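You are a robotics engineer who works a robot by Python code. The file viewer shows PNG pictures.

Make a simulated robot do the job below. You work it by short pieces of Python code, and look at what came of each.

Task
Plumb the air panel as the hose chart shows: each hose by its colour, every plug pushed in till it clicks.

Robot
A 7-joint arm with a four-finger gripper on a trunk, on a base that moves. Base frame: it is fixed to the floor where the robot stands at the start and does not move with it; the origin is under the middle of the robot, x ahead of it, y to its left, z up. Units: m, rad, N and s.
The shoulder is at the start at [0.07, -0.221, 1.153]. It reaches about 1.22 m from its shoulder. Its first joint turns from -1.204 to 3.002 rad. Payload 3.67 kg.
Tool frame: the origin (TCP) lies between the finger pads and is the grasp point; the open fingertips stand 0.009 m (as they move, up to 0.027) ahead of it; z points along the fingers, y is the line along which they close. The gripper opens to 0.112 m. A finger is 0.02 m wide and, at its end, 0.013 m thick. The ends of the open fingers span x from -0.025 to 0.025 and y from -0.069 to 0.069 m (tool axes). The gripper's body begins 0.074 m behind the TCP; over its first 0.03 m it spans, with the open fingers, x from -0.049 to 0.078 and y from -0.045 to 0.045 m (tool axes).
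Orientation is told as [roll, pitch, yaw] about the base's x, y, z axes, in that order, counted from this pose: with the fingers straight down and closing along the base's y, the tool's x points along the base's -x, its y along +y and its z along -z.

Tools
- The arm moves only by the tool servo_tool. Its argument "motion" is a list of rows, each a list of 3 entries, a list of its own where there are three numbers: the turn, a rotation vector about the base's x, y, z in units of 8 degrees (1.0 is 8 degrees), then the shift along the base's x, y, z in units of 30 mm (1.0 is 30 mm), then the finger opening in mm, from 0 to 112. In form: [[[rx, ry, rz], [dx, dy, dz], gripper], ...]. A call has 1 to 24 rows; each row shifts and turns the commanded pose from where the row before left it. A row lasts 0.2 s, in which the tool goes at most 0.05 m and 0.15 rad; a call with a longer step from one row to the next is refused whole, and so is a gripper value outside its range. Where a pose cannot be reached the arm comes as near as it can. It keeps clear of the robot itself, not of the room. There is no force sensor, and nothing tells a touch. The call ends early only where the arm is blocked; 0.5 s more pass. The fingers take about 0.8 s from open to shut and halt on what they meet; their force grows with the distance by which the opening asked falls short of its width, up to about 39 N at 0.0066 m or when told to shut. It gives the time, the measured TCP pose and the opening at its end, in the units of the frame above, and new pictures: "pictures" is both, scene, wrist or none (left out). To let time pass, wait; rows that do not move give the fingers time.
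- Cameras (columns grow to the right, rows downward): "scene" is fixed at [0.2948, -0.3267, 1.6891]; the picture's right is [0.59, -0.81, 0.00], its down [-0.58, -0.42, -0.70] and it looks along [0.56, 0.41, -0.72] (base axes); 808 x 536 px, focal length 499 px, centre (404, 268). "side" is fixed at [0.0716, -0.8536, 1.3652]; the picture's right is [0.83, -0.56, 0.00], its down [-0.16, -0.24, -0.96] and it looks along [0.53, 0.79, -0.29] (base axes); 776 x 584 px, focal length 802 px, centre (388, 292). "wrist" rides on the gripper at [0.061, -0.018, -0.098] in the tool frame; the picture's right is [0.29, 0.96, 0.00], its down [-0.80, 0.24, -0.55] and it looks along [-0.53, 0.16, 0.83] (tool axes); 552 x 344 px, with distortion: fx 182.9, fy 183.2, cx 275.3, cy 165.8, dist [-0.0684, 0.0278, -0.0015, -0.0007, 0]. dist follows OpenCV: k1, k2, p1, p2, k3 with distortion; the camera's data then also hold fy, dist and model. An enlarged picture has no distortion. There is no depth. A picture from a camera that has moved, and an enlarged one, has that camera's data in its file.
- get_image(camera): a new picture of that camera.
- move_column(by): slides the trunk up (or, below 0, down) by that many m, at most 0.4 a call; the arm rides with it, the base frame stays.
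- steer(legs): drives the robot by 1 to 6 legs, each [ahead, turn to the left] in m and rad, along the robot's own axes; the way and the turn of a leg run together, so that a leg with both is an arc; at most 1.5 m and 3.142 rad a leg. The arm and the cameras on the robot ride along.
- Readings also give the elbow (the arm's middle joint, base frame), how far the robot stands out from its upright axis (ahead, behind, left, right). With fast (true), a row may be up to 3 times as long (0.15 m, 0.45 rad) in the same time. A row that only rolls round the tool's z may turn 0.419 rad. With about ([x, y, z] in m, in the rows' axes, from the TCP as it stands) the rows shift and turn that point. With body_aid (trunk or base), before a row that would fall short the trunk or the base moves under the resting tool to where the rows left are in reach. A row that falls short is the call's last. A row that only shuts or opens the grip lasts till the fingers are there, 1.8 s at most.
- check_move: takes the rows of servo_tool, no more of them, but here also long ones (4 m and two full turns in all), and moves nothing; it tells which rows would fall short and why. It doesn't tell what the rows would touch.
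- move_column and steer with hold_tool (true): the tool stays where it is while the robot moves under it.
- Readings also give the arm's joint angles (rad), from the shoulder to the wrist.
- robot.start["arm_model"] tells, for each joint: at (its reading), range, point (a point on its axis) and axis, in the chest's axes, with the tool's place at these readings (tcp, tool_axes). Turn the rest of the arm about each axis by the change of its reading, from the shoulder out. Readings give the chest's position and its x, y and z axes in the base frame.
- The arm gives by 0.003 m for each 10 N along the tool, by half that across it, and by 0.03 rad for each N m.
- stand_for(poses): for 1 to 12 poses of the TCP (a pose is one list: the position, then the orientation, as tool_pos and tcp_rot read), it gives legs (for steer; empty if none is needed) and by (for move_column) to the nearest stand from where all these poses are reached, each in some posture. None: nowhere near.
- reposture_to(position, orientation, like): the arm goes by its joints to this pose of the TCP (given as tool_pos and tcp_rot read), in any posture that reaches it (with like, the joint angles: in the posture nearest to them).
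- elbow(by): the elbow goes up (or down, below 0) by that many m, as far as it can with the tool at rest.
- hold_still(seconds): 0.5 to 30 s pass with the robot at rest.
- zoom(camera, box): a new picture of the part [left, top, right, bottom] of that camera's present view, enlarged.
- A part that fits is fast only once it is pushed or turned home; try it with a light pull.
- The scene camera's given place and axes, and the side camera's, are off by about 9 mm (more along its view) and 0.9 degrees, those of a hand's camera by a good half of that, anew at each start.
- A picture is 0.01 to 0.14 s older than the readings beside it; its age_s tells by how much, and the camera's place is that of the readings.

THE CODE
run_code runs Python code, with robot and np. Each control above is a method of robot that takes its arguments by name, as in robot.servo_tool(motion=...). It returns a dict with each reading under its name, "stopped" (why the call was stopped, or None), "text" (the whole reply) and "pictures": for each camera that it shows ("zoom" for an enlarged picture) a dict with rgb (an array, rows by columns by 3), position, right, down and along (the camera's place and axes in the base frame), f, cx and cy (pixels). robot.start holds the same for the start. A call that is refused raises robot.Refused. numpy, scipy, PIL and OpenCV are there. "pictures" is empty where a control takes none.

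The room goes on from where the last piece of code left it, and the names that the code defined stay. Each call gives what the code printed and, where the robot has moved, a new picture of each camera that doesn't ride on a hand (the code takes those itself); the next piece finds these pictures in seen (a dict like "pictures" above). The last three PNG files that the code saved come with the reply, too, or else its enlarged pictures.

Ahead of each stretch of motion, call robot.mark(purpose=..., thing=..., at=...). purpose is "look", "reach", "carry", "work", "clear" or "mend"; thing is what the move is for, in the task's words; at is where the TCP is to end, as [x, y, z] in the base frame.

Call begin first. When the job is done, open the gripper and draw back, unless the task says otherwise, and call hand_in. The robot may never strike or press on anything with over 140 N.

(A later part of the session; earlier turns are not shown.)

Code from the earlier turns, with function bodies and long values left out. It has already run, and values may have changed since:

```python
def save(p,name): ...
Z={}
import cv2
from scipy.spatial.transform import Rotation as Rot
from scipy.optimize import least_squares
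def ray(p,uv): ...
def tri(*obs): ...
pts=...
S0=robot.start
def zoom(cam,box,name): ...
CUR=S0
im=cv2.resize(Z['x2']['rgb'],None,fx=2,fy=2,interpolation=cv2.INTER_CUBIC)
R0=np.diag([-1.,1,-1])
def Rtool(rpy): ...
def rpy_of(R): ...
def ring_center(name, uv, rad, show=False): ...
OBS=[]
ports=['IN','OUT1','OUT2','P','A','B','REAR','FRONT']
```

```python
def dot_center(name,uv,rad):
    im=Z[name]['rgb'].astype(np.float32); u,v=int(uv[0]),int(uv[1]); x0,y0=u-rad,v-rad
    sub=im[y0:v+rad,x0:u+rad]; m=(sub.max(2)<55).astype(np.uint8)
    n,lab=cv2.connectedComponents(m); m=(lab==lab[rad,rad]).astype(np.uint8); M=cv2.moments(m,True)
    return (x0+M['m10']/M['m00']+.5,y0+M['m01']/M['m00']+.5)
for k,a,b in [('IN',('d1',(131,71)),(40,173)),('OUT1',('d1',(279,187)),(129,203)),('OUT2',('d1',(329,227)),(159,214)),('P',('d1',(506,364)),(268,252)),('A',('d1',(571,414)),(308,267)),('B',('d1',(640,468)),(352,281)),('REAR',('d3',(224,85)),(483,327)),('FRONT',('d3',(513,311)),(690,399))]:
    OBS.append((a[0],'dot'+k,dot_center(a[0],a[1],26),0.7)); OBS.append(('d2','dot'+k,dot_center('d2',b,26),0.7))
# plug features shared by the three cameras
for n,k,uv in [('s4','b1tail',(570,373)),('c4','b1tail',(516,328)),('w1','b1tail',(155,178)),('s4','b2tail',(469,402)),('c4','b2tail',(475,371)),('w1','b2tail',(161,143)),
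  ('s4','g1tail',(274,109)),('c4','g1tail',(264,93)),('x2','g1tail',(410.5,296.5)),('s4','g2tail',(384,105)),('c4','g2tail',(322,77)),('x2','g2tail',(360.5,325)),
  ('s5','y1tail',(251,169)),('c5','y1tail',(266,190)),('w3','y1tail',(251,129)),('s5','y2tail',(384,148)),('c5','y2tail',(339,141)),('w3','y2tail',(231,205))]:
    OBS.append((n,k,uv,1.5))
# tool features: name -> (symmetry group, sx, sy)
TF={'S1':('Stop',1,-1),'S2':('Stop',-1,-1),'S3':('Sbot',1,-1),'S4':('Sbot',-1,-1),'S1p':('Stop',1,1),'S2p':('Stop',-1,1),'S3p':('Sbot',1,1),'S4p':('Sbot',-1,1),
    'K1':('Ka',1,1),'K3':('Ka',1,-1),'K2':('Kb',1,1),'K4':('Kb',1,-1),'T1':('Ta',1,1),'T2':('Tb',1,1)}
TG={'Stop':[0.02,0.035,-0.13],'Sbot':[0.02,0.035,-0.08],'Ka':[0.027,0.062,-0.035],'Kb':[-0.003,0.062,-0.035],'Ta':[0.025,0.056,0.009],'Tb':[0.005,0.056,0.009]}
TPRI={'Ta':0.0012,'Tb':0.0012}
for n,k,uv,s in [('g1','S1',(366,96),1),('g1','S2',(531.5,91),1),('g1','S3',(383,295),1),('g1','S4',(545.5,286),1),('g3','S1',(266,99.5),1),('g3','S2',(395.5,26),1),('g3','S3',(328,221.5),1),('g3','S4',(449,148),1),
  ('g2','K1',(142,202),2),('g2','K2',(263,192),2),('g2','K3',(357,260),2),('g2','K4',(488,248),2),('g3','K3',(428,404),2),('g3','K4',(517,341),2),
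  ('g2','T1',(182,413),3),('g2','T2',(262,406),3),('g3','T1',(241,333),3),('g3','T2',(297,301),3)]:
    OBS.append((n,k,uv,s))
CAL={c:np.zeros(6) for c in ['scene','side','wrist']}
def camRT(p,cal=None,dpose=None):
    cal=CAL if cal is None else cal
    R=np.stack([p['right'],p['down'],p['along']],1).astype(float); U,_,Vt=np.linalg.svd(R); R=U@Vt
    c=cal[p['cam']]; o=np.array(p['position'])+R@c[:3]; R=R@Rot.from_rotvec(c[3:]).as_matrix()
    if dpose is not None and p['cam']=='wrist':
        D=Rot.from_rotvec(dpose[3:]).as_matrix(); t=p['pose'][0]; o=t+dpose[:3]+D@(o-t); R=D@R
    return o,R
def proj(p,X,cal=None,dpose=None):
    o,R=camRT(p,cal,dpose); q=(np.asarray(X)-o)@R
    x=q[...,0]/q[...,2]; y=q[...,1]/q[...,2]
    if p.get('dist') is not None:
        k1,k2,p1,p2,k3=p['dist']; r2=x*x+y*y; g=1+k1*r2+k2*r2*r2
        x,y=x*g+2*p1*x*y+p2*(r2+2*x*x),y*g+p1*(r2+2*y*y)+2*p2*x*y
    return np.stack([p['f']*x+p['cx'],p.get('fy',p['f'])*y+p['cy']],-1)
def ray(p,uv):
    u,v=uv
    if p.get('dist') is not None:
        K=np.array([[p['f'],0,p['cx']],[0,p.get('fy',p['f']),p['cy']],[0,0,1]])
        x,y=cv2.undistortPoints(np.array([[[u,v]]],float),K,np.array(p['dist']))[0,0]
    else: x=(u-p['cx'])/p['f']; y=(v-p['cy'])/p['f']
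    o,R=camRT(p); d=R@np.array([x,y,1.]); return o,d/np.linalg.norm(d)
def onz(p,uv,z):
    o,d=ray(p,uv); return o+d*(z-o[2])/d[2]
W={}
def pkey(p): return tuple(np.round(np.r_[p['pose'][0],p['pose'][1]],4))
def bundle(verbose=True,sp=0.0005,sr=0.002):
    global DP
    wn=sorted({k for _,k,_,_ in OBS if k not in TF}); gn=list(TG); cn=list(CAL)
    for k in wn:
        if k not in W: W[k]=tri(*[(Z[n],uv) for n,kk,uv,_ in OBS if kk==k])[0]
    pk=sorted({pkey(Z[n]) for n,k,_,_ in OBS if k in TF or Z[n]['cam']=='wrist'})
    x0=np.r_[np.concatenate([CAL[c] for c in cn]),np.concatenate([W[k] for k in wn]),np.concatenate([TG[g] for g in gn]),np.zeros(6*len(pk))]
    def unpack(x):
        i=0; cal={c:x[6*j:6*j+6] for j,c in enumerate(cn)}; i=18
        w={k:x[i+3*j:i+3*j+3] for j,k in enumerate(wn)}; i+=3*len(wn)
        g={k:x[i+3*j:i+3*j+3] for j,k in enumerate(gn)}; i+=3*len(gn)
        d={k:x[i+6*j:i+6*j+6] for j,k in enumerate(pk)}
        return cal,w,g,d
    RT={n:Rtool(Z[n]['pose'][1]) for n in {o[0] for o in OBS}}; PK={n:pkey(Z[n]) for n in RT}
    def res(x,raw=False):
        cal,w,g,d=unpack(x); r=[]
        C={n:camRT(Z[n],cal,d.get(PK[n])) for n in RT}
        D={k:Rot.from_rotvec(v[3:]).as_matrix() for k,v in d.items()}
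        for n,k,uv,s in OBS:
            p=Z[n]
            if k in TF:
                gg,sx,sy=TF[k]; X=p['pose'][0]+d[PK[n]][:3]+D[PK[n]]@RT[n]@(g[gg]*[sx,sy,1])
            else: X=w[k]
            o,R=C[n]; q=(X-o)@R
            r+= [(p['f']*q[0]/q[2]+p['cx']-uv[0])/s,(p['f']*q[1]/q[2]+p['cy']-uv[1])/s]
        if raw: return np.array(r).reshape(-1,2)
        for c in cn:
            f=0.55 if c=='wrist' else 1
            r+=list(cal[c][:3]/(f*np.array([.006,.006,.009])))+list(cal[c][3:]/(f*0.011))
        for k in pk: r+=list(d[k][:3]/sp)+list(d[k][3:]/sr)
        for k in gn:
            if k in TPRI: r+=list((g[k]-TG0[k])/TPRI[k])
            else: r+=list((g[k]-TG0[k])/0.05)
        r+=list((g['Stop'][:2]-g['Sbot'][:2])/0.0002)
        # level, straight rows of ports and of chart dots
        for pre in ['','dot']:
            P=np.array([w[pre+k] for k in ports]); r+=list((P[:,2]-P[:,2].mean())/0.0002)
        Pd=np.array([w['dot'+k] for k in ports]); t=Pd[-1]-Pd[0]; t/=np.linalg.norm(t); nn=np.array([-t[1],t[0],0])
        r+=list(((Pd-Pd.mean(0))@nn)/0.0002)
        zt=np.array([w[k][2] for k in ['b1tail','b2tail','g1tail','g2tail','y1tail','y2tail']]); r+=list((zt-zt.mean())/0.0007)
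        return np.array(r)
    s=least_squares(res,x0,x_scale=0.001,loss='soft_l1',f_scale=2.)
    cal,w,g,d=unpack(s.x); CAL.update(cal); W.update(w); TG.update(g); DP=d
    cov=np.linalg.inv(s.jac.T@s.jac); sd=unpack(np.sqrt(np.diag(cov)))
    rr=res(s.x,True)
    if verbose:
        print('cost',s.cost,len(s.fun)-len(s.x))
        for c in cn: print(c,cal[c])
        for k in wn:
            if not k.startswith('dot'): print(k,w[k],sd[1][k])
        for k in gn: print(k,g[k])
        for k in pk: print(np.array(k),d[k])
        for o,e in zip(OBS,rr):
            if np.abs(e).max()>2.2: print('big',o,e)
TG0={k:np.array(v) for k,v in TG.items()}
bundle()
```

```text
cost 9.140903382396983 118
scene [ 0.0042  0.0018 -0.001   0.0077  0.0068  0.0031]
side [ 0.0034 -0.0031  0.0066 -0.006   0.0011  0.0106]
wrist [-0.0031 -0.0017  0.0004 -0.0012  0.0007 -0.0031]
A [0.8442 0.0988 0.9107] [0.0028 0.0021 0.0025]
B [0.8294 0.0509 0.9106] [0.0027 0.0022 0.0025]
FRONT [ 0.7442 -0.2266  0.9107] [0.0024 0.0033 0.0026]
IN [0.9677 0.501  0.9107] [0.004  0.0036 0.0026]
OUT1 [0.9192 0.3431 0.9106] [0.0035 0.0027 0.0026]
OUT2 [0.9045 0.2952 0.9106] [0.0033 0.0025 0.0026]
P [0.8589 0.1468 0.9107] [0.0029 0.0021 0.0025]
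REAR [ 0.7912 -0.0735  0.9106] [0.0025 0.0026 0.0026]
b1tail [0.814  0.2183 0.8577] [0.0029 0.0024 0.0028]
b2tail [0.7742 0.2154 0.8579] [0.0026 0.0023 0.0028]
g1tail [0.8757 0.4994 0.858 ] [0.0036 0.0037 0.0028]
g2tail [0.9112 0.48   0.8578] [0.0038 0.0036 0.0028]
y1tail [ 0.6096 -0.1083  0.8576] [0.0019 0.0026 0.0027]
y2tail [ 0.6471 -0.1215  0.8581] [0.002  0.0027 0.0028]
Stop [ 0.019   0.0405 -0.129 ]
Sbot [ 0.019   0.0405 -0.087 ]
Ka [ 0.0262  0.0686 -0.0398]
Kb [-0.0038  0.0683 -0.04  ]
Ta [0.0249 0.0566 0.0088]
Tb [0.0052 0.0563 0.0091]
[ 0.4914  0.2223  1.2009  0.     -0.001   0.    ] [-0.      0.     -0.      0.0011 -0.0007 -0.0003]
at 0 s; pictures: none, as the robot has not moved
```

```python
def frame():
    global Sv,Nv,O,YAW
    P=np.array([W[k] for k in ports]); Pd=np.array([W['dot'+k] for k in ports])
    t=Pd[-1]-Pd[0]; t[2]=0; Sv=t/np.linalg.norm(t); Nv=np.array([-Sv[1],Sv[0],0]); O=W['A'].copy(); YAW=np.arctan2(Nv[1],Nv[0])
frame()
def pf(X): X=np.asarray(X)-O; return np.stack([X@Sv,-X@Nv,X[...,2]],-1)   # s right, d out, h up
def fp(s,d,h): return O+s*Sv-d*Nv+np.array([0,0,h])
print(np.degrees(YAW),Sv,Nv)
for k in W: print(k,pf(W[k]))
def T2(a,ua,b,ub): X,e=tri((Z[a],ua),(Z[b],ub)); return pf(X),np.round(e[0],4)
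print('reg top front right',T2('s1',(427,212),'c1',(466,319)))
print('reg top front left',T2('s1',(327,140),'c1',(343,202)))
print('reg top back right',T2('s1',(530,203),'c1',(533,285)))
print('reg bottom fr',T2('s1',(426,576),'c1',(487,526)))
print('gauge centre',T2('s1',(342,260),'c1',(384,318)))
print('knob top',T2('s1',(425,74),'c1',(429,181)))
print('brass top',T2('s1',(487,81),'c1',(490,205)))
print('ej top fr',T2('s1',(232,222),'c1',(239,182)))
print('ej top fl',T2('s1',(179,180),'c1',(169,114)))
print('ej cup',T2('s1',(265,96),'c1',(240,80)))
print('ej sil',T2('s1',(237,62),'c1',(205,38)))
print('valve sol fr',T2('s2',(398,196),'c2',(475,318)))
print('valve sol fl',T2('s2',(203,53),'c2',(231,88)))
print('valve fr',T2('s2',(397,334),'c2',(483,404)))
print('cyl front fr',T2('s3',(452,314),'c3',(505,388)))
print('cyl rear fr',T2('s3',(193,97),'c3',(237,122)))
for c in ['scene','side']: S0['pictures'][c]['cam']=c
sc=S0['pictures']['scene']; sd=S0['pictures']['side']
X,e=tri((sc,(205,233)),(sd,(267,296))); print('table far corner',X,pf(X),e)
X,e=tri((sc,(571,468)),(sd,(640,516))); print('table back right',X,pf(X),e)
X,e=tri((sc,(684,248)),(sd,(676,53))); print('panel top right',X,pf(X),e)
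zt=0.849
print('table front right',onz(sd,(413,563),zt),pf(onz(sd,(413,563),zt)))
def topview(p,z,srange=(-0.55,0.55),drange=(-0.06,0.36),res=0.001):
    s=np.arange(*srange,res); d=np.arange(*drange,res); SS,DD=np.meshgrid(s,d)
    X=O+SS[...,None]*Sv-DD[...,None]*Nv; X[...,2]=z
    uv=(proj(p,X)-0.5).astype(np.float32)
    im=cv2.remap(np.ascontiguousarray(p['rgb']),uv[...,0],uv[...,1],cv2.INTER_CUBIC)
    for v in np.arange(-0.6,0.6,0.1):
        x=int(round((v-srange[0])/res)); cv2.line(im,(x,0),(x,8),(255,255,255),1); cv2.putText(im,'%.1f'%v,(x+2,20),0,0.4,(255,255,255))
        y=int(round((v-drange[0])/res)); cv2.line(im,(0,y),(8,y),(255,255,255),1); cv2.putText(im,'%.1f'%v,(10,y+4),0,0.4,(255,255,255))
    return im
save(topview(sc,0.852),'top.png')
save(topview(Z['c4'],0.858,(-0.48,0.02),(-0.02,0.28),0.0005),'top2.png')
save(topview(Z['c5'],0.858,(0.08,0.5),(0.05,0.28),0.0004),'top3.png')
```

```text
-17.082490694484143 [-0.2937 -0.9559  0.    ] [ 0.9559 -0.2937  0.    ]
A [0. 0. 0.]
B [ 0.0502  0.     -0.    ]
FRONT [ 0.3405 -0.      0.    ]
IN [-0.4207  0.0001  0.0001]
OUT1 [-0.2556  0.0001 -0.    ]
OUT2 [-0.2054  0.     -0.    ]
P [-0.0501  0.      0.    ]
REAR [ 0.1803 -0.     -0.    ]
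b1tail [-0.1054  0.064  -0.053 ]
b2tail [-0.0909  0.1011 -0.0527]
dotA [ 0.0003 -0.0328  0.2753]
dotB [ 0.0505 -0.0328  0.2753]
dotFRONT [ 0.3408 -0.0328  0.2753]
dotIN [-0.4208 -0.0328  0.2753]
dotOUT1 [-0.2553 -0.0328  0.2753]
dotOUT2 [-0.2052 -0.0328  0.2753]
dotP [-0.0498 -0.0328  0.2753]
dotREAR [ 0.1806 -0.0328  0.2753]
g1tail [-0.3921  0.0875 -0.0527]
g2tail [-0.384   0.0479 -0.0529]
y1tail [ 0.2669  0.1634 -0.0531]
y2tail [ 0.2684  0.1236 -0.0525]
reg top front right (array([-0.179 , -0.0005,  0.0943]), np.float64(0.0001))
reg top front left (array([-0.2764,  0.    ,  0.0946]), np.float64(0.0002))
reg top back right (array([-0.1825, -0.035 ,  0.0933]), np.float64(0.0001))
reg bottom fr (array([-0.1834, -0.0019, -0.0247]), np.float64(0.0002))
gauge centre (array([-0.2303,  0.0104,  0.0669]), np.float64(0.0001))
knob top (array([-0.2297, -0.0174,  0.1252]), np.float64(0.0002))
brass top (array([-0.1959, -0.0258,  0.1296]), np.float64(0.0001))
ej top fr (array([-0.3862, -0.0007,  0.0399]), np.float64(0.0006))
ej top fl (array([-0.4566, -0.0015,  0.038 ]), np.float64(0.0003))
ej cup (array([-0.4034, -0.0178,  0.0796]), np.float64(0.0001))
ej sil (array([-0.4356, -0.0177,  0.0851]), np.float64(0.0003))
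valve sol fr (array([ 0.068 , -0.0027,  0.0734]), np.float64(0.0002))
valve sol fl (array([-0.0674,  0.    ,  0.0742]), np.float64(0.0001))
valve fr (array([ 0.0745, -0.001 ,  0.038 ]), np.float64(0.0004))
cyl front fr (array([ 0.3592, -0.0005,  0.0378]), np.float64(0.0002))
cyl rear fr (array([ 0.1981, -0.0007,  0.0375]), np.float64(0.0001))
table far corner [0.7738 0.6389 0.8487] [-0.4956  0.2259 -0.062 ] [np.float64(1.375393812406352e-06), np.float64(1.3753938124954188e-06)]
table back right [ 0.7515 -0.3547  0.8497] [ 0.4607 -0.0447 -0.0609] [np.float64(0.0011141869059493681), np.float64(0.001114186905949293)]
panel top right [ 0.7541 -0.3439  1.3509] [ 0.4497 -0.044   0.4403] [np.float64(2.934634320443925e-05), np.float64(2.9346343204543445e-05)]
table front right [ 0.4935 -0.2762  0.849 ] [ 0.4615  0.2251 -0.0617]
at 0 s; pictures: top.png, top2.png, top3.png
```

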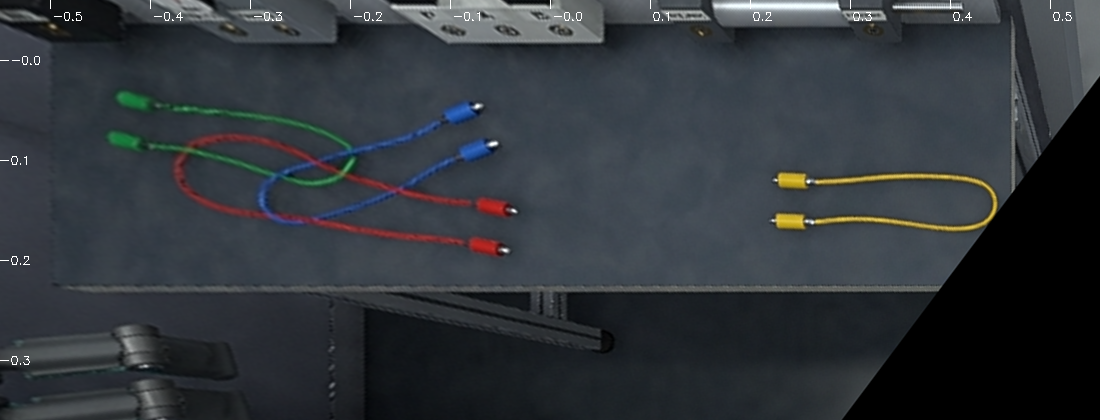

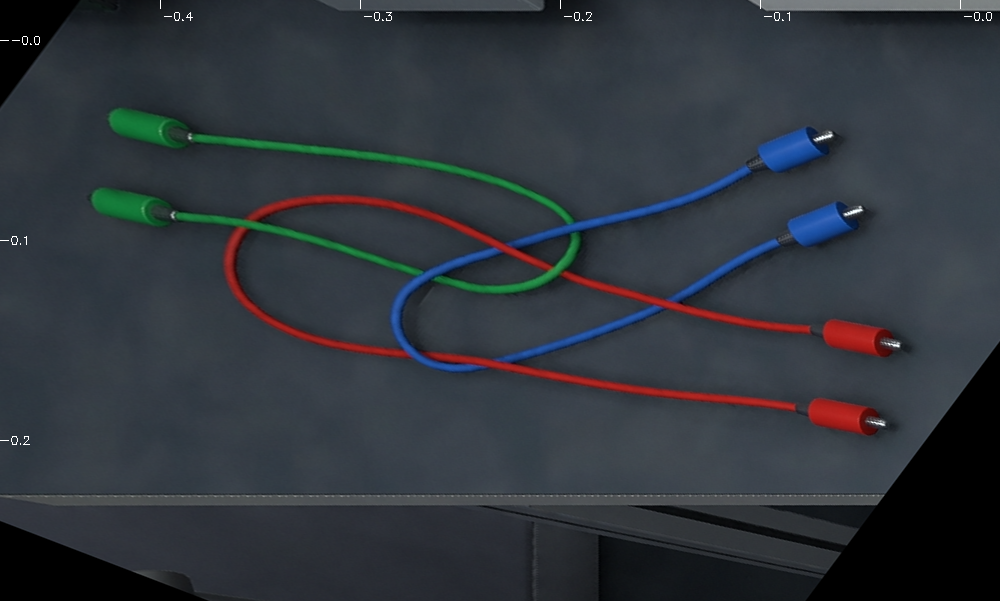

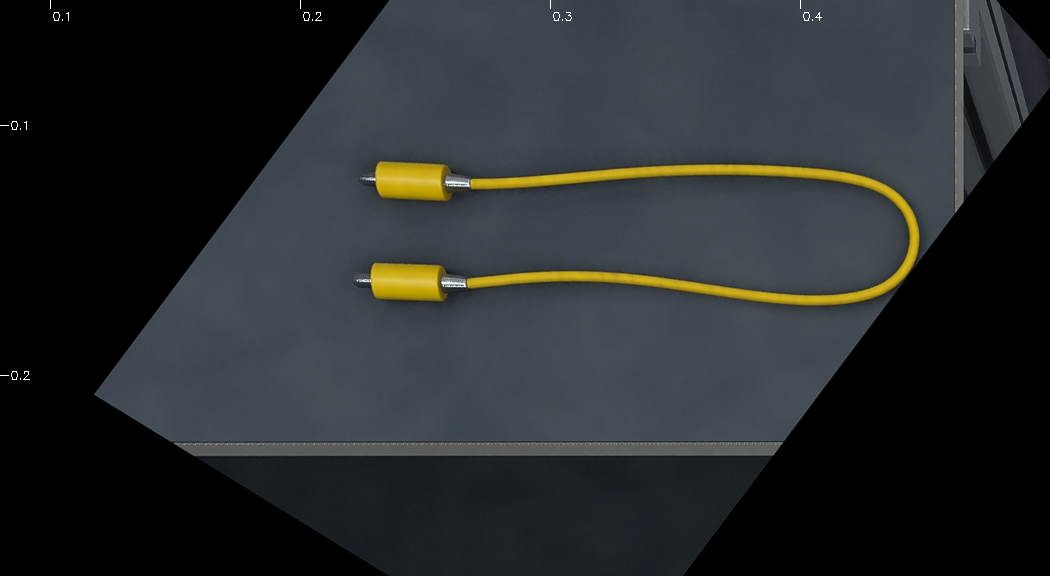

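```python
import shutil, os
print(shutil.which('gcc'), shutil.which('cc'), os.cpu_count())
from scipy.interpolate import splprep,splev
from scipy.ndimage import map_coordinates, distance_transform_edt
def cmask(p,col):
    h=cv2.cvtColor(np.ascontiguousarray(p['rgb']).astype(np.uint8),cv2.COLOR_RGB2HSV).astype(int); H,S_,V=h[...,0],h[...,1],h[...,2]
    if col=='red': return ((H<8)|(H>170))&(S_>130)&(V>45)
    if col=='green': return (H>55)&(H<85)&(S_>120)&(V>40)
    if col=='blue': return (H>100)&(H<120)&(S_>160)&(V>70)
    if col=='yellow': return (H>18)&(H<32)&(S_>150)&(V>70)
tr={'green':[(192,137),(260,145),(330,152),(400,160),(470,173),(530,194),(570,222),(575,250),(548,277),(500,290),(450,283),(400,266),(340,248),(280,230),(230,219),(176,215)],
'blue':[(749,168),(700,193),(640,212),(580,224),(510,245),(450,265),(410,287),(396,320),(412,352),(455,368),(510,359),(570,342),(630,318),(690,292),(740,261),(778,241)],
'red':[(810,329),(750,324),(690,312),(630,295),(560,273),(500,245),(440,220),(380,202),(320,199),(270,209),(238,232),(230,265),(246,303),(290,332),(350,348),(420,355),(490,363),(560,375),(640,388),(720,397),(797,407)]}
HOSE={}
for col,pp in tr.items():
    P0=np.array([fp(-0.48+u*0.0005,-0.02+v*0.0005,0.858-O[2]) for u,v in pp])
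    uv=proj(Z['c4'],P0); P0=np.array([onz(Z['c4'],q,0.855) for q in uv]); P0[0]=onz(Z['c4'],uv[0],0.858); P0[-1]=onz(Z['c4'],uv[-1],0.858)
    tck,u=splprep(P0.T,s=0,k=3); C=np.array(splev(np.linspace(0,1,60),tck)).T
    uv=proj(Z['c4'],C); out=[]
    ms={n:cmask(Z[n],col) for n in ['s4','w1']}
    dts={n:distance_transform_edt(m)-distance_transform_edt(~m) for n,m in ms.items()}
    for q in uv:
        zs=np.arange(0.848,0.868,0.0002); XX=np.array([onz(Z['c4'],q,z) for z in zs])
        sc_=sum(map_coordinates(dts[n],(proj(Z[n],XX)-.5)[:,::-1].T,order=1,mode='nearest')*w for n,w in [('s4',1),('w1',2)])
        out.append(zs[np.argmax(cv2.GaussianBlur(sc_.reshape(-1,1),(1,7),0).ravel())])
    L=np.linalg.norm(np.diff(np.array(splev(np.linspace(0,1,600),tck)).T,axis=0),axis=1).sum()
    HOSE[col]=C; print(col,'len',round(L,4)); print(np.round((np.array(out)-0.85)*1000,1))
zoom('side',[310,295,390,355],'x3')
zoom('side',[385,425,455,478],'x4')
zoom('scene',[378,405,448,460],'x5')
```

```text
None None 2
green len 0.4182
[18.   8.6 10.8 11.6 11.  10.8  9.8  8.2  8.4  6.   6.2  4.8  3.   4.2  2.6  2.2  2.4  2.4  1.   1.6  2.2  3.   2.8  2.6  2.8  2.8  2.8  5.2  3.6
  5.8  8.4  9.6 10.8 10.8 11.  10.8  9.6  7.8  6.8  4.6  1.4  0.4 -2.   5.8  2.   1.6  2.4  2.4  2.4  3.4  3.6  3.6  3.6  3.2  1.8  5.6  2.8  1.
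  3.2 18. ]
blue len 0.4215
[-2.   7.2  6.8  6.4  6.   6.   6.8  7.   7.6  8.   7.6  7.4  7.   7.2  7.   6.6  5.6  5.2  6.   2.   5.2  6.   6.8  7.   7.4  9.  10.2 10.2 10.6
 10.   8.8  8.   4.8  1.8  4.4  3.4 -1.6 -2.   4.8  3.6  3.6  3.6  3.6  3.4  3.2  2.8  2.6  2.2  2.4 -0.2 -0.6  4.8  5.6  6.8  7.8  8.8  9.   9.
  8.2  0.6]
red len 0.6302
[-0.8 -2.   4.6  5.2  4.6  5.2  7.8  6.4  4.6  4.4  3.4  3.   3.8 10.6  6.8  7.6  7.4  6.6  5.4  5.6  4.   2.  -0.   1.   1.8  2.6  2.8  3.  -2.
  2.6  3.2  3.2  2.6  1.4  0.6 -0.6  3.   3.4  1.6  3.   7.8 -2.   5.   7.   6.   2.4  3.4  3.   2.4 -0.   0.4  0.4  0.4  0.4  2.2  2.8  4.8  4.8
 -1.6  0.2]
at 0 s; pictures: x3.png, x4.png, x5.png
```

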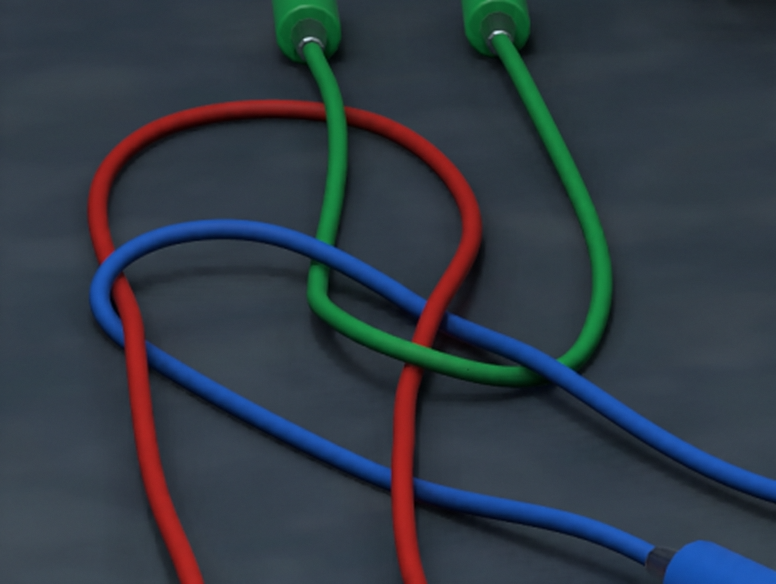

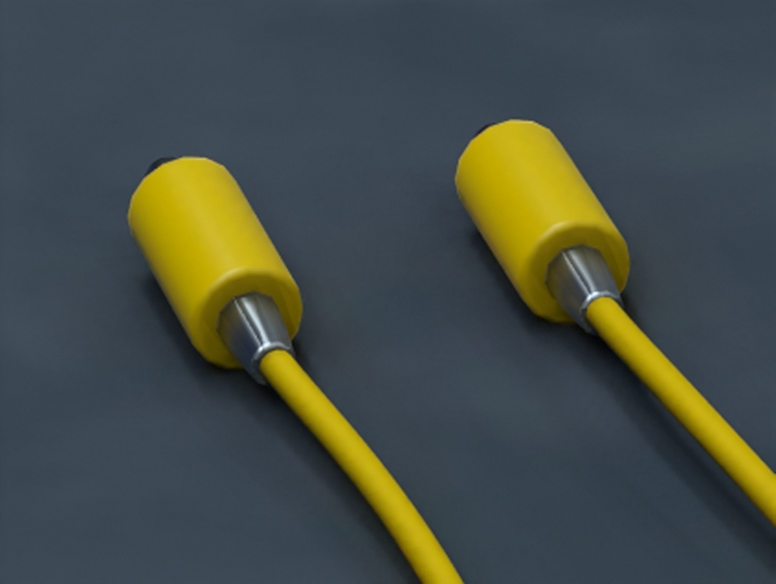

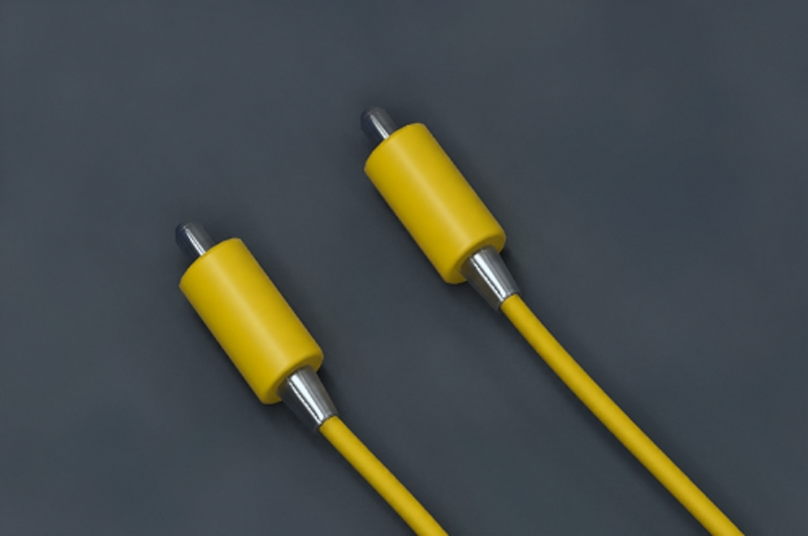

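```python
def overlay(p,P3,color=(0,255,255),im=None,closed=False):
    im=np.ascontiguousarray(p['rgb']).copy() if im is None else im
    uv=proj(p,np.asarray(P3))-.5
    cv2.polylines(im,[np.round(uv*16).astype(np.int32)],closed,color,1,cv2.LINE_AA,4); return im
def boxlines(c0,c1):
    import itertools
    L=[]
    for ax in range(3):
        o=[a for a in range(3) if a!=ax]
        for a,b in itertools.product([0,1],[0,1]):
            p=np.zeros((2,3)); p[0,ax]=c0[ax]; p[1,ax]=c1[ax]; p[:,o[0]]=(c0,c1)[a][o[0]]; p[:,o[1]]=(c0,c1)[b][o[1]]; L.append(p)
    return L
def t2w(pose,q): return pose[0]+np.asarray(q)@Rtool(pose[1]).T
for cam,box,nm in [('side',[110,0,290,135],'g4'),('scene',[20,60,260,260],'g5')]:
    p=zoom(cam,box,nm); im=np.ascontiguousarray(p['rgb']).copy()
    for L in boxlines([-0.028,-0.04,-0.137],[0.028,0.04,-0.079]): overlay(p,t2w(p['pose'],L),(0,255,255),im)
    for L in boxlines([-0.049,-0.018,-0.125],[-0.028,0.018,-0.088]): overlay(p,t2w(p['pose'],L),(255,0,255),im)
    a=np.linspace(0,2*np.pi,60)
    for z,r in [(-0.16,0.04),(-0.19,0.045),(-0.222,0.05)]: overlay(p,t2w(p['pose'],np.stack([r*np.cos(a),r*np.sin(a),z+0*a],1)),(255,255,0),im)
    save(im,nm+'o.png')
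def grasp_R(heading,theta=0.,lean=0.):
    # heading: where the plug's nose points; theta: fingers tipped toward the nose; lean: roll about the plug's axis (>0: hand leans to the right seen from the tail)
    return Rot.from_rotvec([0,0,heading]).as_matrix()@Rot.from_rotvec([lean,0,0]).as_matrix()@Rot.from_rotvec([0,-theta,0]).as_matrix()@R0
def P6(pos,R): return list(map(float,np.r_[pos,rpy_of(R)]))
th=np.radians(4); q=np.array([-0.030,0,0.02])
poses=[]
for k,ln in [('IN',0),('OUT1',-40),('OUT2',40),('P',0),('FRONT',0)]:
    R=grasp_R(YAW,th,np.radians(ln)); poses.append(P6(W[k]-R@q,R))
for (s,d),hd in [((-0.41,0.085),100),((0.245,0.163),90),((-0.06,0.185),-100)]:
    R=grasp_R(YAW+np.radians(hd),th,0); poses.append(P6(fp(s,d,-0.03),R))
for i,p in enumerate(poses):
    r=robot.stand_for(poses=[p]); print(i,np.round(p,3),r['text'])
print(robot.stand_for(poses=poses)['text'])
```

```text
0 [ 0.938  0.51   0.929  0.    -0.07  -0.298] legs: [[0.0, 0.785], [0.3182, 0.0], [0.0, -0.785]]
by: 0.0
1 [ 0.893  0.363  0.924 -0.699 -0.053 -0.253] legs: [[0.0, 0.785], [0.3182, 0.0], [0.0, -0.785]]
by: 0.0
2 [ 0.871  0.293  0.924  0.699 -0.053 -0.343] legs: [[0.075, 0.0]]
by: 0.0
3 [ 0.829  0.156  0.929  0.    -0.07  -0.298] legs: [[0.075, 0.0]]
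by: 0.0
4 [ 0.714 -0.217  0.929  0.    -0.07  -0.298] legs: []
by: 0.0
5 [ 0.883  0.516  0.881  0.    -0.07   1.447] legs: [[0.0, 0.785], [0.3182, 0.0], [0.0, -0.785]]
by: 0.0
6 [ 0.616 -0.087  0.881  0.    -0.07   1.273] legs: []
by: 0.0
7 [ 0.685  0.211  0.881  0.    -0.07  -2.043] legs: []
by: 0.0
legs: [[0.0, 1.19], [0.4039, 0.0], [0.0, -1.19]]
by: 0.0
at 0 s; pictures: scene, side, g4o.png, g5.png, g5o.png
```

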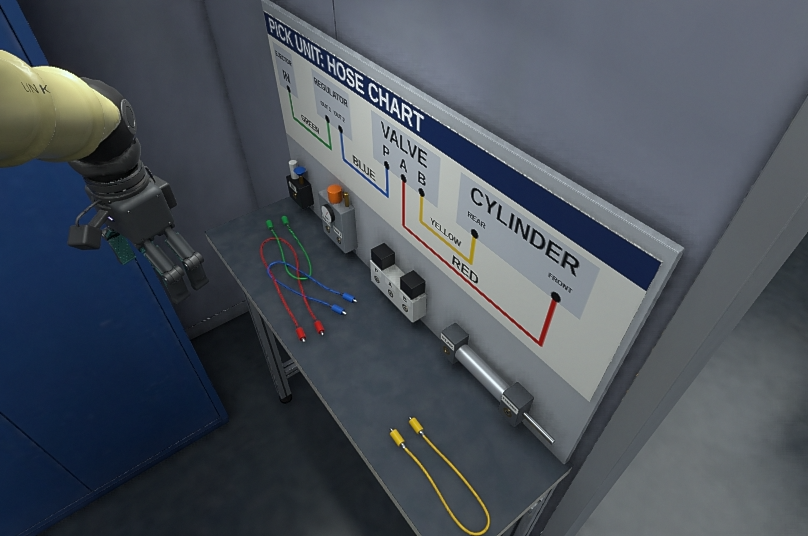

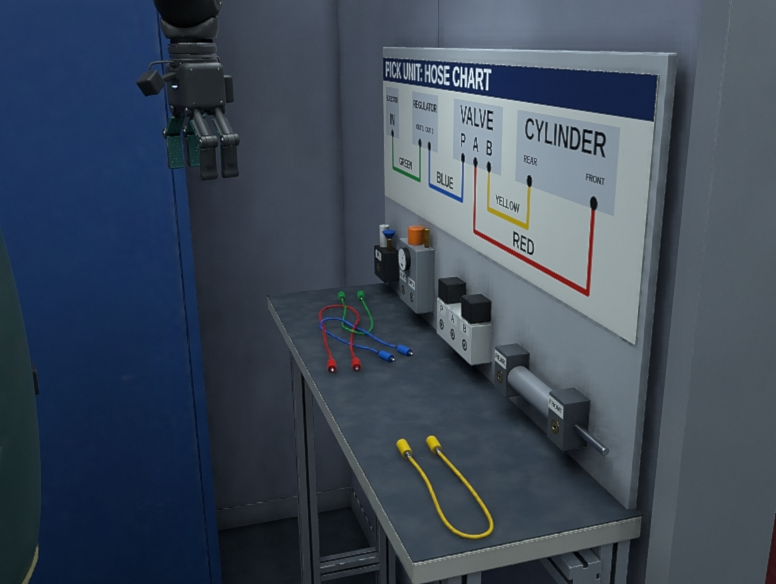

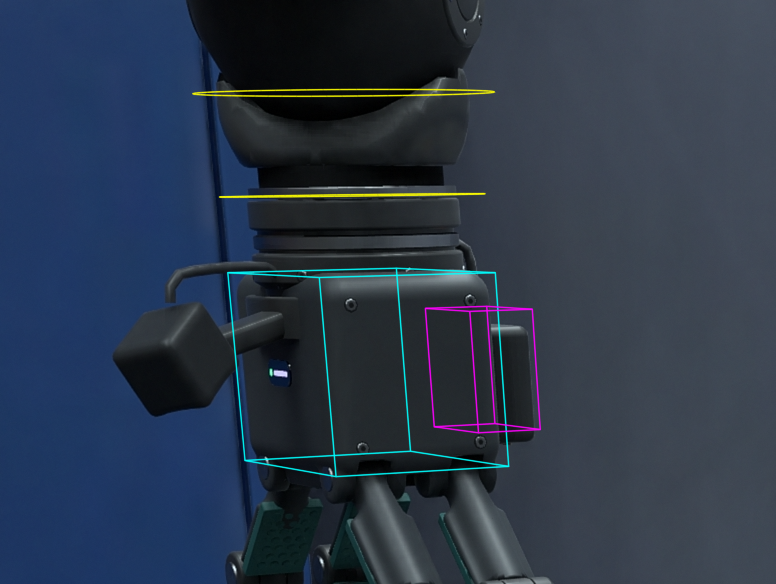

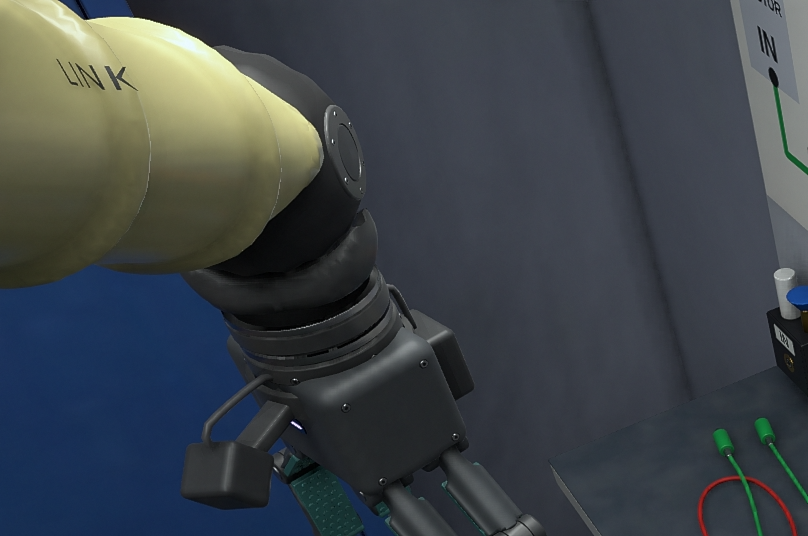

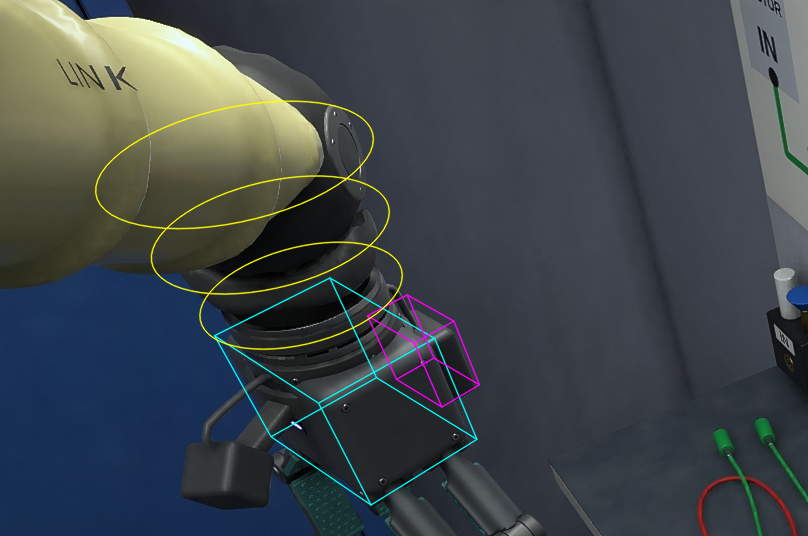

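```python
for uv in [(226,420),(140,472),(55,522)]: print('cabinet foot',onz(sc,uv,0.0),onz(sc,uv,0.05))
for uv in [(195,335),(245,310)]: print('wall foot',onz(sc,uv,0.0))
print('table leg',onz(sc,(287,401),0))
wr=S0['pictures']['wrist']; wr['cam']='wrist'; wr['pose']=Z['w1']['pose']
for uv in [(337,104),(380,50),(410,10),(260,5)]: print('wrist floor',onz(wr,uv,0.0))
AM=S0['arm_model']; AT=np.array(AM['at']); RG=np.array(AM['range']); PT=np.array(AM['point']); AX=np.array(AM['axis']); AX/=np.linalg.norm(AX,axis=1)[:,None]
TCP0=np.array(AM['tcp']); TA=np.array(AM['tool_axes']).T
def fk(qj,chest=(0,0,1.1539,0)):
    R=np.eye(3); t=np.zeros(3); P=[]
    for i in range(7):
        P.append(R@PT[i]+t); Ri=Rot.from_rotvec(AX[i]*(qj[i]-AT[i])).as_matrix()
        t=R@(PT[i]-Ri@PT[i])+t; R=R@Ri
    C=Rot.from_rotvec([0,0,chest[3]]).as_matrix(); c=np.array(chest[:3])
    return C@(R@TCP0+t)+c,C@R@TA,np.array(P)@C.T+c
def ik(pos,R,q0,chest,w=0.02):
    def f(x):
        p,Rr,_=fk(x,chest); return np.r_[(p-pos)*10,Rot.from_matrix(Rr@R.T).as_rotvec()*3,w*(x-q0)]
    s=least_squares(f,np.clip(q0,RG[:,0]+.031,RG[:,1]-.031),bounds=(RG[:,0]+.03,RG[:,1]-.03)); return s.x,np.linalg.norm(s.fun[:6])
for ch in [(0,0,1.1539,0),(0.15,0.375,1.1539,0),(0.2,0.25,1.1539,0),(0.2,0.2,1.1539,0.4),(0.15,0.22,1.1539,0.7)]:
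    print(ch)
    for p in poses:
        x,e=ik(np.array(p[:3]),Rtool(p[3:]),AT,ch); print('  ',np.round(x,2),round(e,4),np.round(fk(x,ch)[2][3],2))
```

```text
cabinet foot [0.6356 0.7145 0.    ] [0.6255 0.6835 0.05  ]
cabinet foot [0.3382 0.7992 0.    ] [0.337  0.7657 0.05  ]
cabinet foot [0.0868 0.8755 0.    ] [0.093  0.8397 0.05  ]
wall foot [0.8145 1.125  0.    ]
wall foot [1.0306 1.0603 0.    ]
table leg [0.822 0.59  0.   ]
wrist floor [0.6339 0.7156 0.    ]
wrist floor [0.2553 0.8197 0.    ]
wrist floor [0.0434 0.8686 0.    ]
wrist floor [0.27   0.0631 0.    ]
(0, 0, 1.1539, 0)
   [ 1.56 -0.37  1.57  0.63 -1.67 -1.3   1.31] 1.28 [0.54 0.   1.15]
   [ 1.53 -0.37  1.57  0.64 -1.92 -1.96  1.18] 1.2425 [0.54 0.   1.13]
   [ 2.03 -0.12  0.67  1.3  -0.07 -0.31  0.68] 0.0002 [ 0.54 -0.14  1.36]
   [ 2.23 -0.33  0.36  1.32 -0.19 -0.84  0.9 ] 0.0001 [ 0.48 -0.04  1.43]
   [ 2.47  0.11  0.1   1.93 -0.36 -0.51  0.62] 0.0001 [ 0.42 -0.28  1.54]
   [ 1.5  -0.37  1.57  0.67 -1.62 -1.28 -0.4 ] 1.0002 [0.54 0.   1.12]
   [ 2.37  0.23  0.43  2.11 -0.94 -0.5  -0.24] 0.0002 [ 0.45 -0.33  1.5 ]
   [ 2.28 -0.37  0.52  1.55 -0.29 -0.78  2.88] 0.0006 [ 0.45 -0.02  1.44]
(0.15, 0.375, 1.1539, 0)
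   [ 2.31 -0.32  0.36  1.47 -0.17 -0.75  0.89] 0.0001 [0.6  0.33 1.46]
   [ 2.26 -0.37  0.29  1.49 -0.57 -1.24  1.07] 0.0002 [0.61 0.35 1.43]
   [ 2.27  0.56  0.49  2.01 -0.3  -0.17  0.46] 0.0003 [ 0.58 -0.11  1.42]
   [ 2.51  0.1   0.09  2.02 -0.36 -0.45  0.62] 0.0002 [0.55 0.1  1.55]
   [ 2.76  0.61 -0.42  2.   -0.65 -0.53  0.2 ] 0.0002 [ 0.41 -0.16  1.53]
   [ 2.15 -0.05  0.67  1.6  -0.72 -0.75 -0.45] 0.0003 [0.67 0.2  1.41]
   [ 2.85  0.76 -0.35  2.31 -1.16 -0.53 -0.81] 0.0005 [ 0.36 -0.21  1.5 ]
   [ 2.55 -0.31  0.    2.29  0.63 -0.34  1.61] 0.0002 [0.53 0.31 1.54]
(0.2, 0.25, 1.1539, 0)
   [ 2.27 -0.37  0.57  1.39 -0.38 -0.83  1.19] 0.0002 [0.66 0.24 1.44]
   [ 2.2  -0.37  0.55  1.42 -0.68 -1.42  1.29] 0.0003 [0.67 0.24 1.41]
   [ 2.28  0.32  0.55  2.09 -0.25  0.03  0.62] 0.0003 [ 0.67 -0.12  1.46]
   [ 2.56 -0.09  0.23  2.1  -0.22 -0.4   0.74] 0.0002 [0.58 0.08 1.57]
   [ 2.75  0.41 -0.38  2.26 -0.61 -0.35  0.35] 0.0003 [ 0.48 -0.19  1.58]
   [ 2.16 -0.24  0.73  1.52 -0.65 -0.76 -0.34] 0.0002 [0.7  0.18 1.41]
   [ 2.71  0.59 -0.17  2.48 -1.25 -0.39 -0.46] 0.1957 [ 0.48 -0.26  1.53]
   [ 2.63 -0.37  0.31  2.32  0.4  -0.3   2.1 ] 0.0006 [0.53 0.23 1.56]
(0.2, 0.2, 1.1539, 0.4)
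   [ 2.34 -0.23  0.21  1.59 -0.09 -0.7   1.07] 0.0001 [0.66 0.29 1.48]
   [ 2.29 -0.33  0.1   1.61 -0.31 -1.22  1.14] 0.0001 [0.65 0.33 1.45]
   [ 2.48  0.55  0.2   2.27 -0.24  0.18  0.67] 0.0003 [ 0.73 -0.11  1.49]
   [ 2.63  0.07 -0.09  2.28 -0.19 -0.29  0.77] 0.0002 [0.63 0.1  1.59]
   [ 2.94  0.42 -0.93  2.42 -0.27 -0.2  -0.03] 0.0009 [ 0.55 -0.15  1.6 ]
   [ 2.21  0.06  0.54  1.7  -0.7  -0.67 -0.19] 0.0002 [0.76 0.18 1.44]
   [ 2.94  0.64 -0.74  2.48 -0.79 -0.33 -0.96] 0.8023 [ 0.58 -0.24  1.54]
   [ 2.6  -0.28  0.02  2.47  0.88 -0.26  1.73] 0.0002 [0.56 0.27 1.56]
(0.15, 0.22, 1.1539, 0.7)
   [ 2.38  0.07 -0.04  1.71 -0.14 -0.63  1.03] 0.0001 [0.66 0.32 1.5 ]
   [ 2.3  -0.04 -0.15  1.73 -0.38 -1.13  1.13] 0.0001 [0.65 0.37 1.47]
   [ 2.83  0.82 -0.3   2.3  -0.31  0.1   0.6 ] 0.0004 [ 0.7  -0.11  1.47]
   [ 2.72  0.29 -0.49  2.31 -0.26 -0.27  0.69] 0.0003 [0.63 0.12 1.59]
   [ 2.94  0.48 -1.4   2.32  0.53 -0.3  -0.92] 0.0018 [ 0.59 -0.05  1.59]
   [ 2.31  0.4   0.29  1.82 -0.78 -0.63 -0.19] 0.0002 [0.76 0.19 1.45]
   [ 2.94  0.55 -1.29  2.48  0.55 -0.23 -2.45] 0.4726 [ 0.61 -0.07  1.57]
   [ 2.55  0.02 -0.37  2.48  0.68 -0.23  1.74] 0.1724 [0.6  0.28 1.57]
at 0 s; pictures: none, as the robot has not moved
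```

```python
def cscore(p,col):
    im=cv2.GaussianBlur(p['rgb'].astype(np.float32),(0,0),0.8); r,g,b=im[...,0],im[...,1],im[...,2]
    s={'yellow':(r+g)/2-b,'red':r-(g+b)/2,'green':g-(r+b)/2,'blue':b-r}[col]
    return s
PL=dict(r=0.0075,L=0.0265,nose=0.010,rn=0.0028,tail=0.010)
def axis_basis(a):
    a=a/np.linalg.norm(a); u=np.cross(a,[0,0,1.]); u=u/np.linalg.norm(u) if np.linalg.norm(u)>1e-3 else np.array([1.,0,0]); return a,u,np.cross(a,u)
def circ(c,a,r,n=48):
    a,u,v=axis_basis(a); t=np.linspace(0,2*np.pi,n,endpoint=False); return c+r*(np.cos(t)[:,None]*u+np.sin(t)[:,None]*v)
def plug_pts(face,a,r=None,L=None):
    r=PL['r'] if r is None else r; L=PL['L'] if L is None else L
    return np.r_[circ(face,a,r),circ(face-a*(L-0.001),a,r),circ(face-a*L,a,r-0.001)]
def hull(uv):
    h=cv2.convexHull(uv.astype(np.float32))[:,0].astype(float); return h
def sdist(h,P):
    e=np.roll(h,-1,0)-h; n=np.stack([e[:,1],-e[:,0]],1); n/=np.linalg.norm(n,axis=1)[:,None]+1e-12
    if ((h.mean(0)-h)*n).sum(1).mean()>0: n=-n
    return ((P[:,None]-h[None])*n[None]).sum(2).max(1)
def hd2ax(hd,el=0.): return np.array([np.cos(hd)*np.cos(el),np.sin(hd)*np.cos(el),np.sin(el)])
def fit_plug(names,col,face,hd,el=0.,dims=False,zfix=None,srch=0.003):
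    x=np.r_[face,hd,el,PL['r'],PL['L']]; SC={n:cscore(Z[n],col) for n in names}
    for it in range(5):
        E={}
        for n in names:
            p=Z[n]; a=hd2ax(x[3],x[4]); h=hull(proj(p,plug_pts(x[:3],a,x[5],x[6])))
            pxm=p['f']/np.linalg.norm(x[:3]-p['position']); w=max(3,(srch if it<2 else 0.0015)*pxm)
            hh=np.r_[h,h[:1]]; cs=np.r_[0,np.cumsum(np.linalg.norm(np.diff(hh,axis=0),axis=1))]; t=np.linspace(0,cs[-1],90,endpoint=False)
            P=np.stack([np.interp(t,cs,hh[:,0]),np.interp(t,cs,hh[:,1])],1); T=np.roll(P,-1,0)-np.roll(P,1,0); N=np.stack([T[:,1],-T[:,0]],1); N/=np.linalg.norm(N,axis=1)[:,None]
            if ((h.mean(0)-P)*N).sum(1).mean()>0: N=-N
            ks=np.arange(-w,w,0.25); Q=P[:,None]+ks[None,:,None]*N[:,None]-.5
            V=map_coordinates(SC[n],[Q[...,1],Q[...,0]],order=1,mode='nearest'); G=-np.gradient(V,axis=1); j=G.argmax(1)
            ok=(V.max(1)-V[:,-1]>25)&(j>0)&(j<len(ks)-1)&(V[:,-1]<0.4*V.max(1))
            E[n]=((P+ks[j][:,None]*N)[ok],pxm)
        def f(y):
            a=hd2ax(y[3],y[4]); r=[sdist(hull(proj(Z[n],plug_pts(y[:3],a,y[5],y[6]))),E[n][0])/E[n][1]/0.0002 for n in names if len(E[n][0])]
            r.append((y[5:]-[PL['r'],PL['L']])/(0.003 if dims else 1e-5)); r.append([(y[4]-el)/(0.002 if zfix is not None else 0.2)])
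            if zfix is not None: r.append([(y[2]-zfix)/5e-5])
            return np.concatenate(r)
        s=least_squares(f,x,loss='soft_l1',x_scale=[1e-3]*3+[.05,.05,1e-3,1e-3],diff_step=None,jac=lambda y:np.stack([(f(y+d)-f(y-d))/(2*d.sum()) for d in np.diag([5e-5]*3+[2e-3]*2+[2e-5]*2)],1)); x=s.x
    return x,{n:len(E[n][0]) for n in names},np.median(np.abs(s.fun))*0.2
def draw_plug(p,face,a,im=None,color=(255,0,255)):
    im=np.ascontiguousarray(p['rgb']).copy() if im is None else im
    for P in [plug_pts(face,a),np.r_[circ(face,a,PL['rn']),circ(face+a*(PL['nose']-PL['rn']),a,PL['rn']),circ(face+a*(PL['nose']-.3*PL['rn']),a,.7*PL['rn']),[face+a*PL['nose']]]]:
        cv2.polylines(im,[np.round((hull(proj(p,P))-.5)*16).astype(np.int32)],True,color,1,cv2.LINE_AA,4)
    return im
PG={}
for k,f0,nm in [('y1',fp(0.230,0.162,-0.0527),['x4','x5','w3']),('y2',fp(0.232,0.122,-0.0527),['x4','x5'])]:
    x,n,e=fit_plug(nm,'yellow',f0,YAW+np.pi/2,dims=True); print(k,x,pf(x[:3]),np.degrees(x[3]-YAW),n,e); PG[k]=x
PL['r']=float(PG['y1'][5]); PL['L']=float(PG['y1'][6])
for n in ['x4','x5','w3']:
    im=None
    for k in PG: im=draw_plug(Z[n],PG[k][:3],hd2ax(*PG[k][3:5]),im)
    save(im,n+'o.png')
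```

```text
y1 [ 0.6211 -0.0741  0.8584  1.2534  0.0558  0.0068  0.0263] [ 0.2308  0.1624 -0.0522] 88.89834158505901 {'x4': 81, 'x5': 81, 'w3': 84} 0.09405208631353931
y2 [ 0.6598 -0.0877  0.8572  1.2257  0.004   0.0069  0.0261] [ 0.2325  0.1215 -0.0535] 87.31269944523594 {'x4': 81, 'x5': 82} 0.05546105433045101
at 0 s; pictures: x4o.png, x5o.png, w3o.png
```

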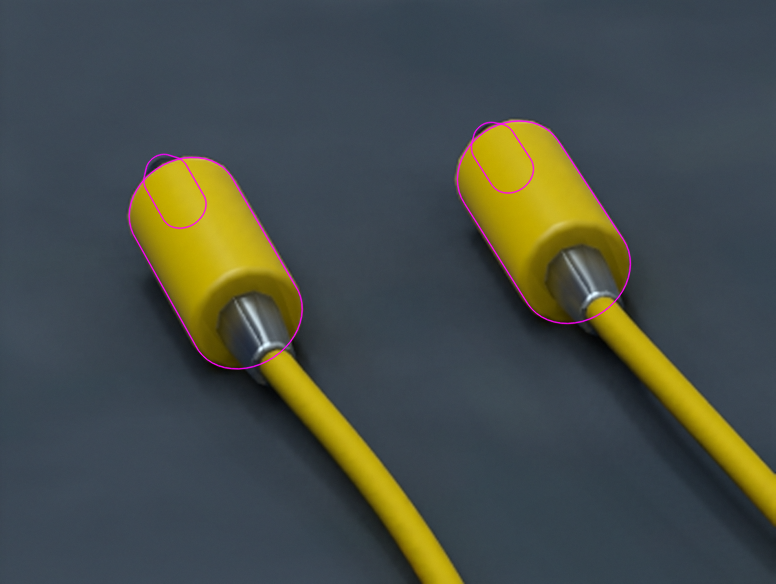

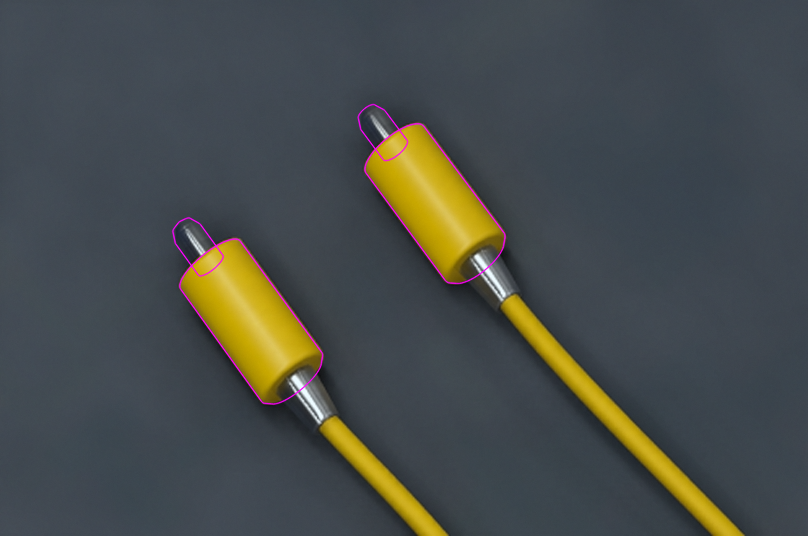

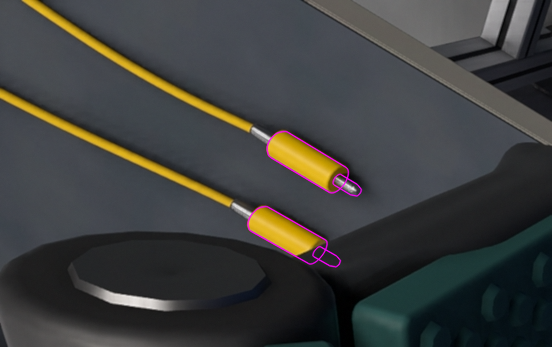

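```python
PL.update(r=0.007,L=0.026,nose=0.0095,rn=0.0026)
from scipy.interpolate import CubicSpline, PchipInterpolator
from scipy.spatial.transform import RotationSpline
CMD=dict(p=np.array(S0['tool_pos'],float),R=Rtool(S0['tcp_rot']),g=112.)
def plan(wps,vmax=0.035,wmax=0.13,n=None,ease=True,gspan=(0,1)):
    # wps: list of (pos,R or None,grip or None); smooth path through them; returns list of (p,R,g)
    P=[CMD['p']];Rs=[CMD['R']];G=[CMD['g']]
    for p,R,g in wps: P.append(np.array(p,float)); Rs.append(Rs[-1] if R is None else R); G.append(G[-1] if g is None else g)
    P=np.array(P); RR=Rot.from_matrix(np.array(Rs))
    seg=np.maximum(np.maximum(np.linalg.norm(np.diff(P,axis=0),axis=1)/vmax,(RR[1:]*RR[:-1].inv()).magnitude()/wmax),0.05)
    u=np.r_[0,np.cumsum(seg)]
    rv=[np.zeros(3)]
    for i in range(1,len(P)):
        v=(RR[i]*RR[0].inv()).as_rotvec(); a=np.linalg.norm(v)
        if a>1e-6 and np.linalg.norm(v*(a-2*np.pi)/a-rv[-1])<np.linalg.norm(v-rv[-1]): v=v*(a-2*np.pi)/a
        rv.append(v)
    fpz=PchipInterpolator(u,P); fr=PchipInterpolator(u,np.array(rv))
    uu=np.linspace(0,u[-1],400); c=np.maximum(np.linalg.norm(np.diff(fpz(uu),axis=0),axis=1)/vmax,np.linalg.norm(np.diff(fr(uu),axis=0),axis=1)/wmax); c=np.r_[0,np.cumsum(c+1e-9)]
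    N=int(np.ceil(c[-1]+(1.6 if ease else 0))) if n is None else n
    w=np.ones(max(N,1))
    if ease and N>=4: w[0]=0.55; w[-2]=0.7; w[-1]=0.3
    t=np.interp(np.cumsum(w)/w.sum()*c[-1],c,uu)
    return [(fpz(x),Rot.from_rotvec(fr(x)).as_matrix()@Rs[0],float(np.interp(x,u,G))) for x in t]
def rows_of(seq,start=None):
    p,R=(CMD['p'],CMD['R']) if start is None else start; rows=[]
    for p1,R1,g in seq:
        rows.append([list(map(float,Rot.from_matrix(R1@R.T).as_rotvec()/np.radians(8))),list(map(float,(p1-p)/0.03)),float(np.clip(g,0,112))]); p,R=p1,R1
    return rows
def check(seq):
    s=seq if len(seq)<=24 else [seq[int(i)] for i in np.linspace(0,len(seq)-1,24).round()]
    print('check:',robot.check_move(motion=rows_of(s))['text'])
def run(seq):
    global CUR
    for i in range(0,len(seq),24):
        part=seq[i:i+24]; r=robot.servo_tool(motion=rows_of(part)); CUR=r
        CMD.update(p=np.array(part[-1][0]),R=part[-1][1],g=part[-1][2])
        if r['stopped']:
            print('STOPPED',r['text']); CMD.update(p=np.array(r['tool_pos']),R=Rtool(r['tcp_rot'])); return r
    ep=np.array(r['tool_pos'])-CMD['p']; er=Rot.from_matrix(Rtool(r['tcp_rot'])@CMD['R'].T).as_rotvec()
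    print('rows',len(seq),'t',r['t'],'pos',r['tool_pos'],'err(s,d,h) mm',np.round(1000*np.array([ep@Sv,-ep@Nv,ep[2]]),1),'rot err',np.round(er,4),'gap',r['finger_gap'],'q',r['joint angles'])
    return r
def mark(purpose,thing,at): robot.mark(purpose=purpose,thing=thing,at=[float(round(v,4)) for v in at])
def pose_now(): return (np.array(CUR['tool_pos']),np.array(CUR['tcp_rot']))
def zoom(cam,box,name):
    r=robot.zoom(camera=cam,box=[int(round(b)) for b in box]); p=r['pictures']['zoom']; p['cam']=cam; p['pose']=pose_now(); Z[name]=p; save(p,name+'.png'); return p
def full(cam,name):
    p=robot.get_image(camera=cam)['pictures'][cam]; p['cam']=cam; p['pose']=pose_now(); Z[name]=p; save(p,name+'.png'); return p
SIZE={'scene':(808,536),'side':(776,584),'wrist':(552,344)}
def look(cam,X,name,mag=6.):
    if cam=='wrist':
        p=robot.get_image(camera=cam)['pictures'][cam]; p['cam']=cam; p['pose']=pose_now()
    else: p=S0['pictures'][cam]
    u,v=proj(p,X); Wd,H=SIZE[cam]; w,h=Wd/mag/2,H/mag/2
    u=np.clip(u,w,Wd-w); v=np.clip(v,h,H-h)
    return zoom(cam,[u-w,v-h,u+w,v+h],name)
QG=np.array([-0.031,0,0.0207])   # plug face in the tool frame
UP=np.array([0,0,1.])
x=PG['y2']; Rg=grasp_R(x[3]); pg=x[:3]-Rg@QG
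pre=pg+0.04*UP
seq=plan([(pg+np.array([-0.02,0.03,0.13]),grasp_R(x[3]-0.15),35),(pre,Rg,26)])
check(seq); mark('reach','yellow hose plug',pg); run(seq)
look('side',t2w(pose_now(),[0,0,-0.11]),'a1',6); look('scene',t2w(pose_now(),[0,0,-0.06]),'a2',5); full('wrist','a3')
```

```text
check: every row is in reach
rows 16 t 3.9 pos [0.6468, -0.1172, 0.9163] err(s,d,h) mm [ 1.   2.3 -1.6] rot err [ 0.0034 -0.0023  0.0002] gap 0.0262 q [2.342, 0.384, 0.539, 2.042, -1.028, -0.761, -0.19]
at 4 s; pictures: scene, side, a1.png, a2.png, a3.png
```

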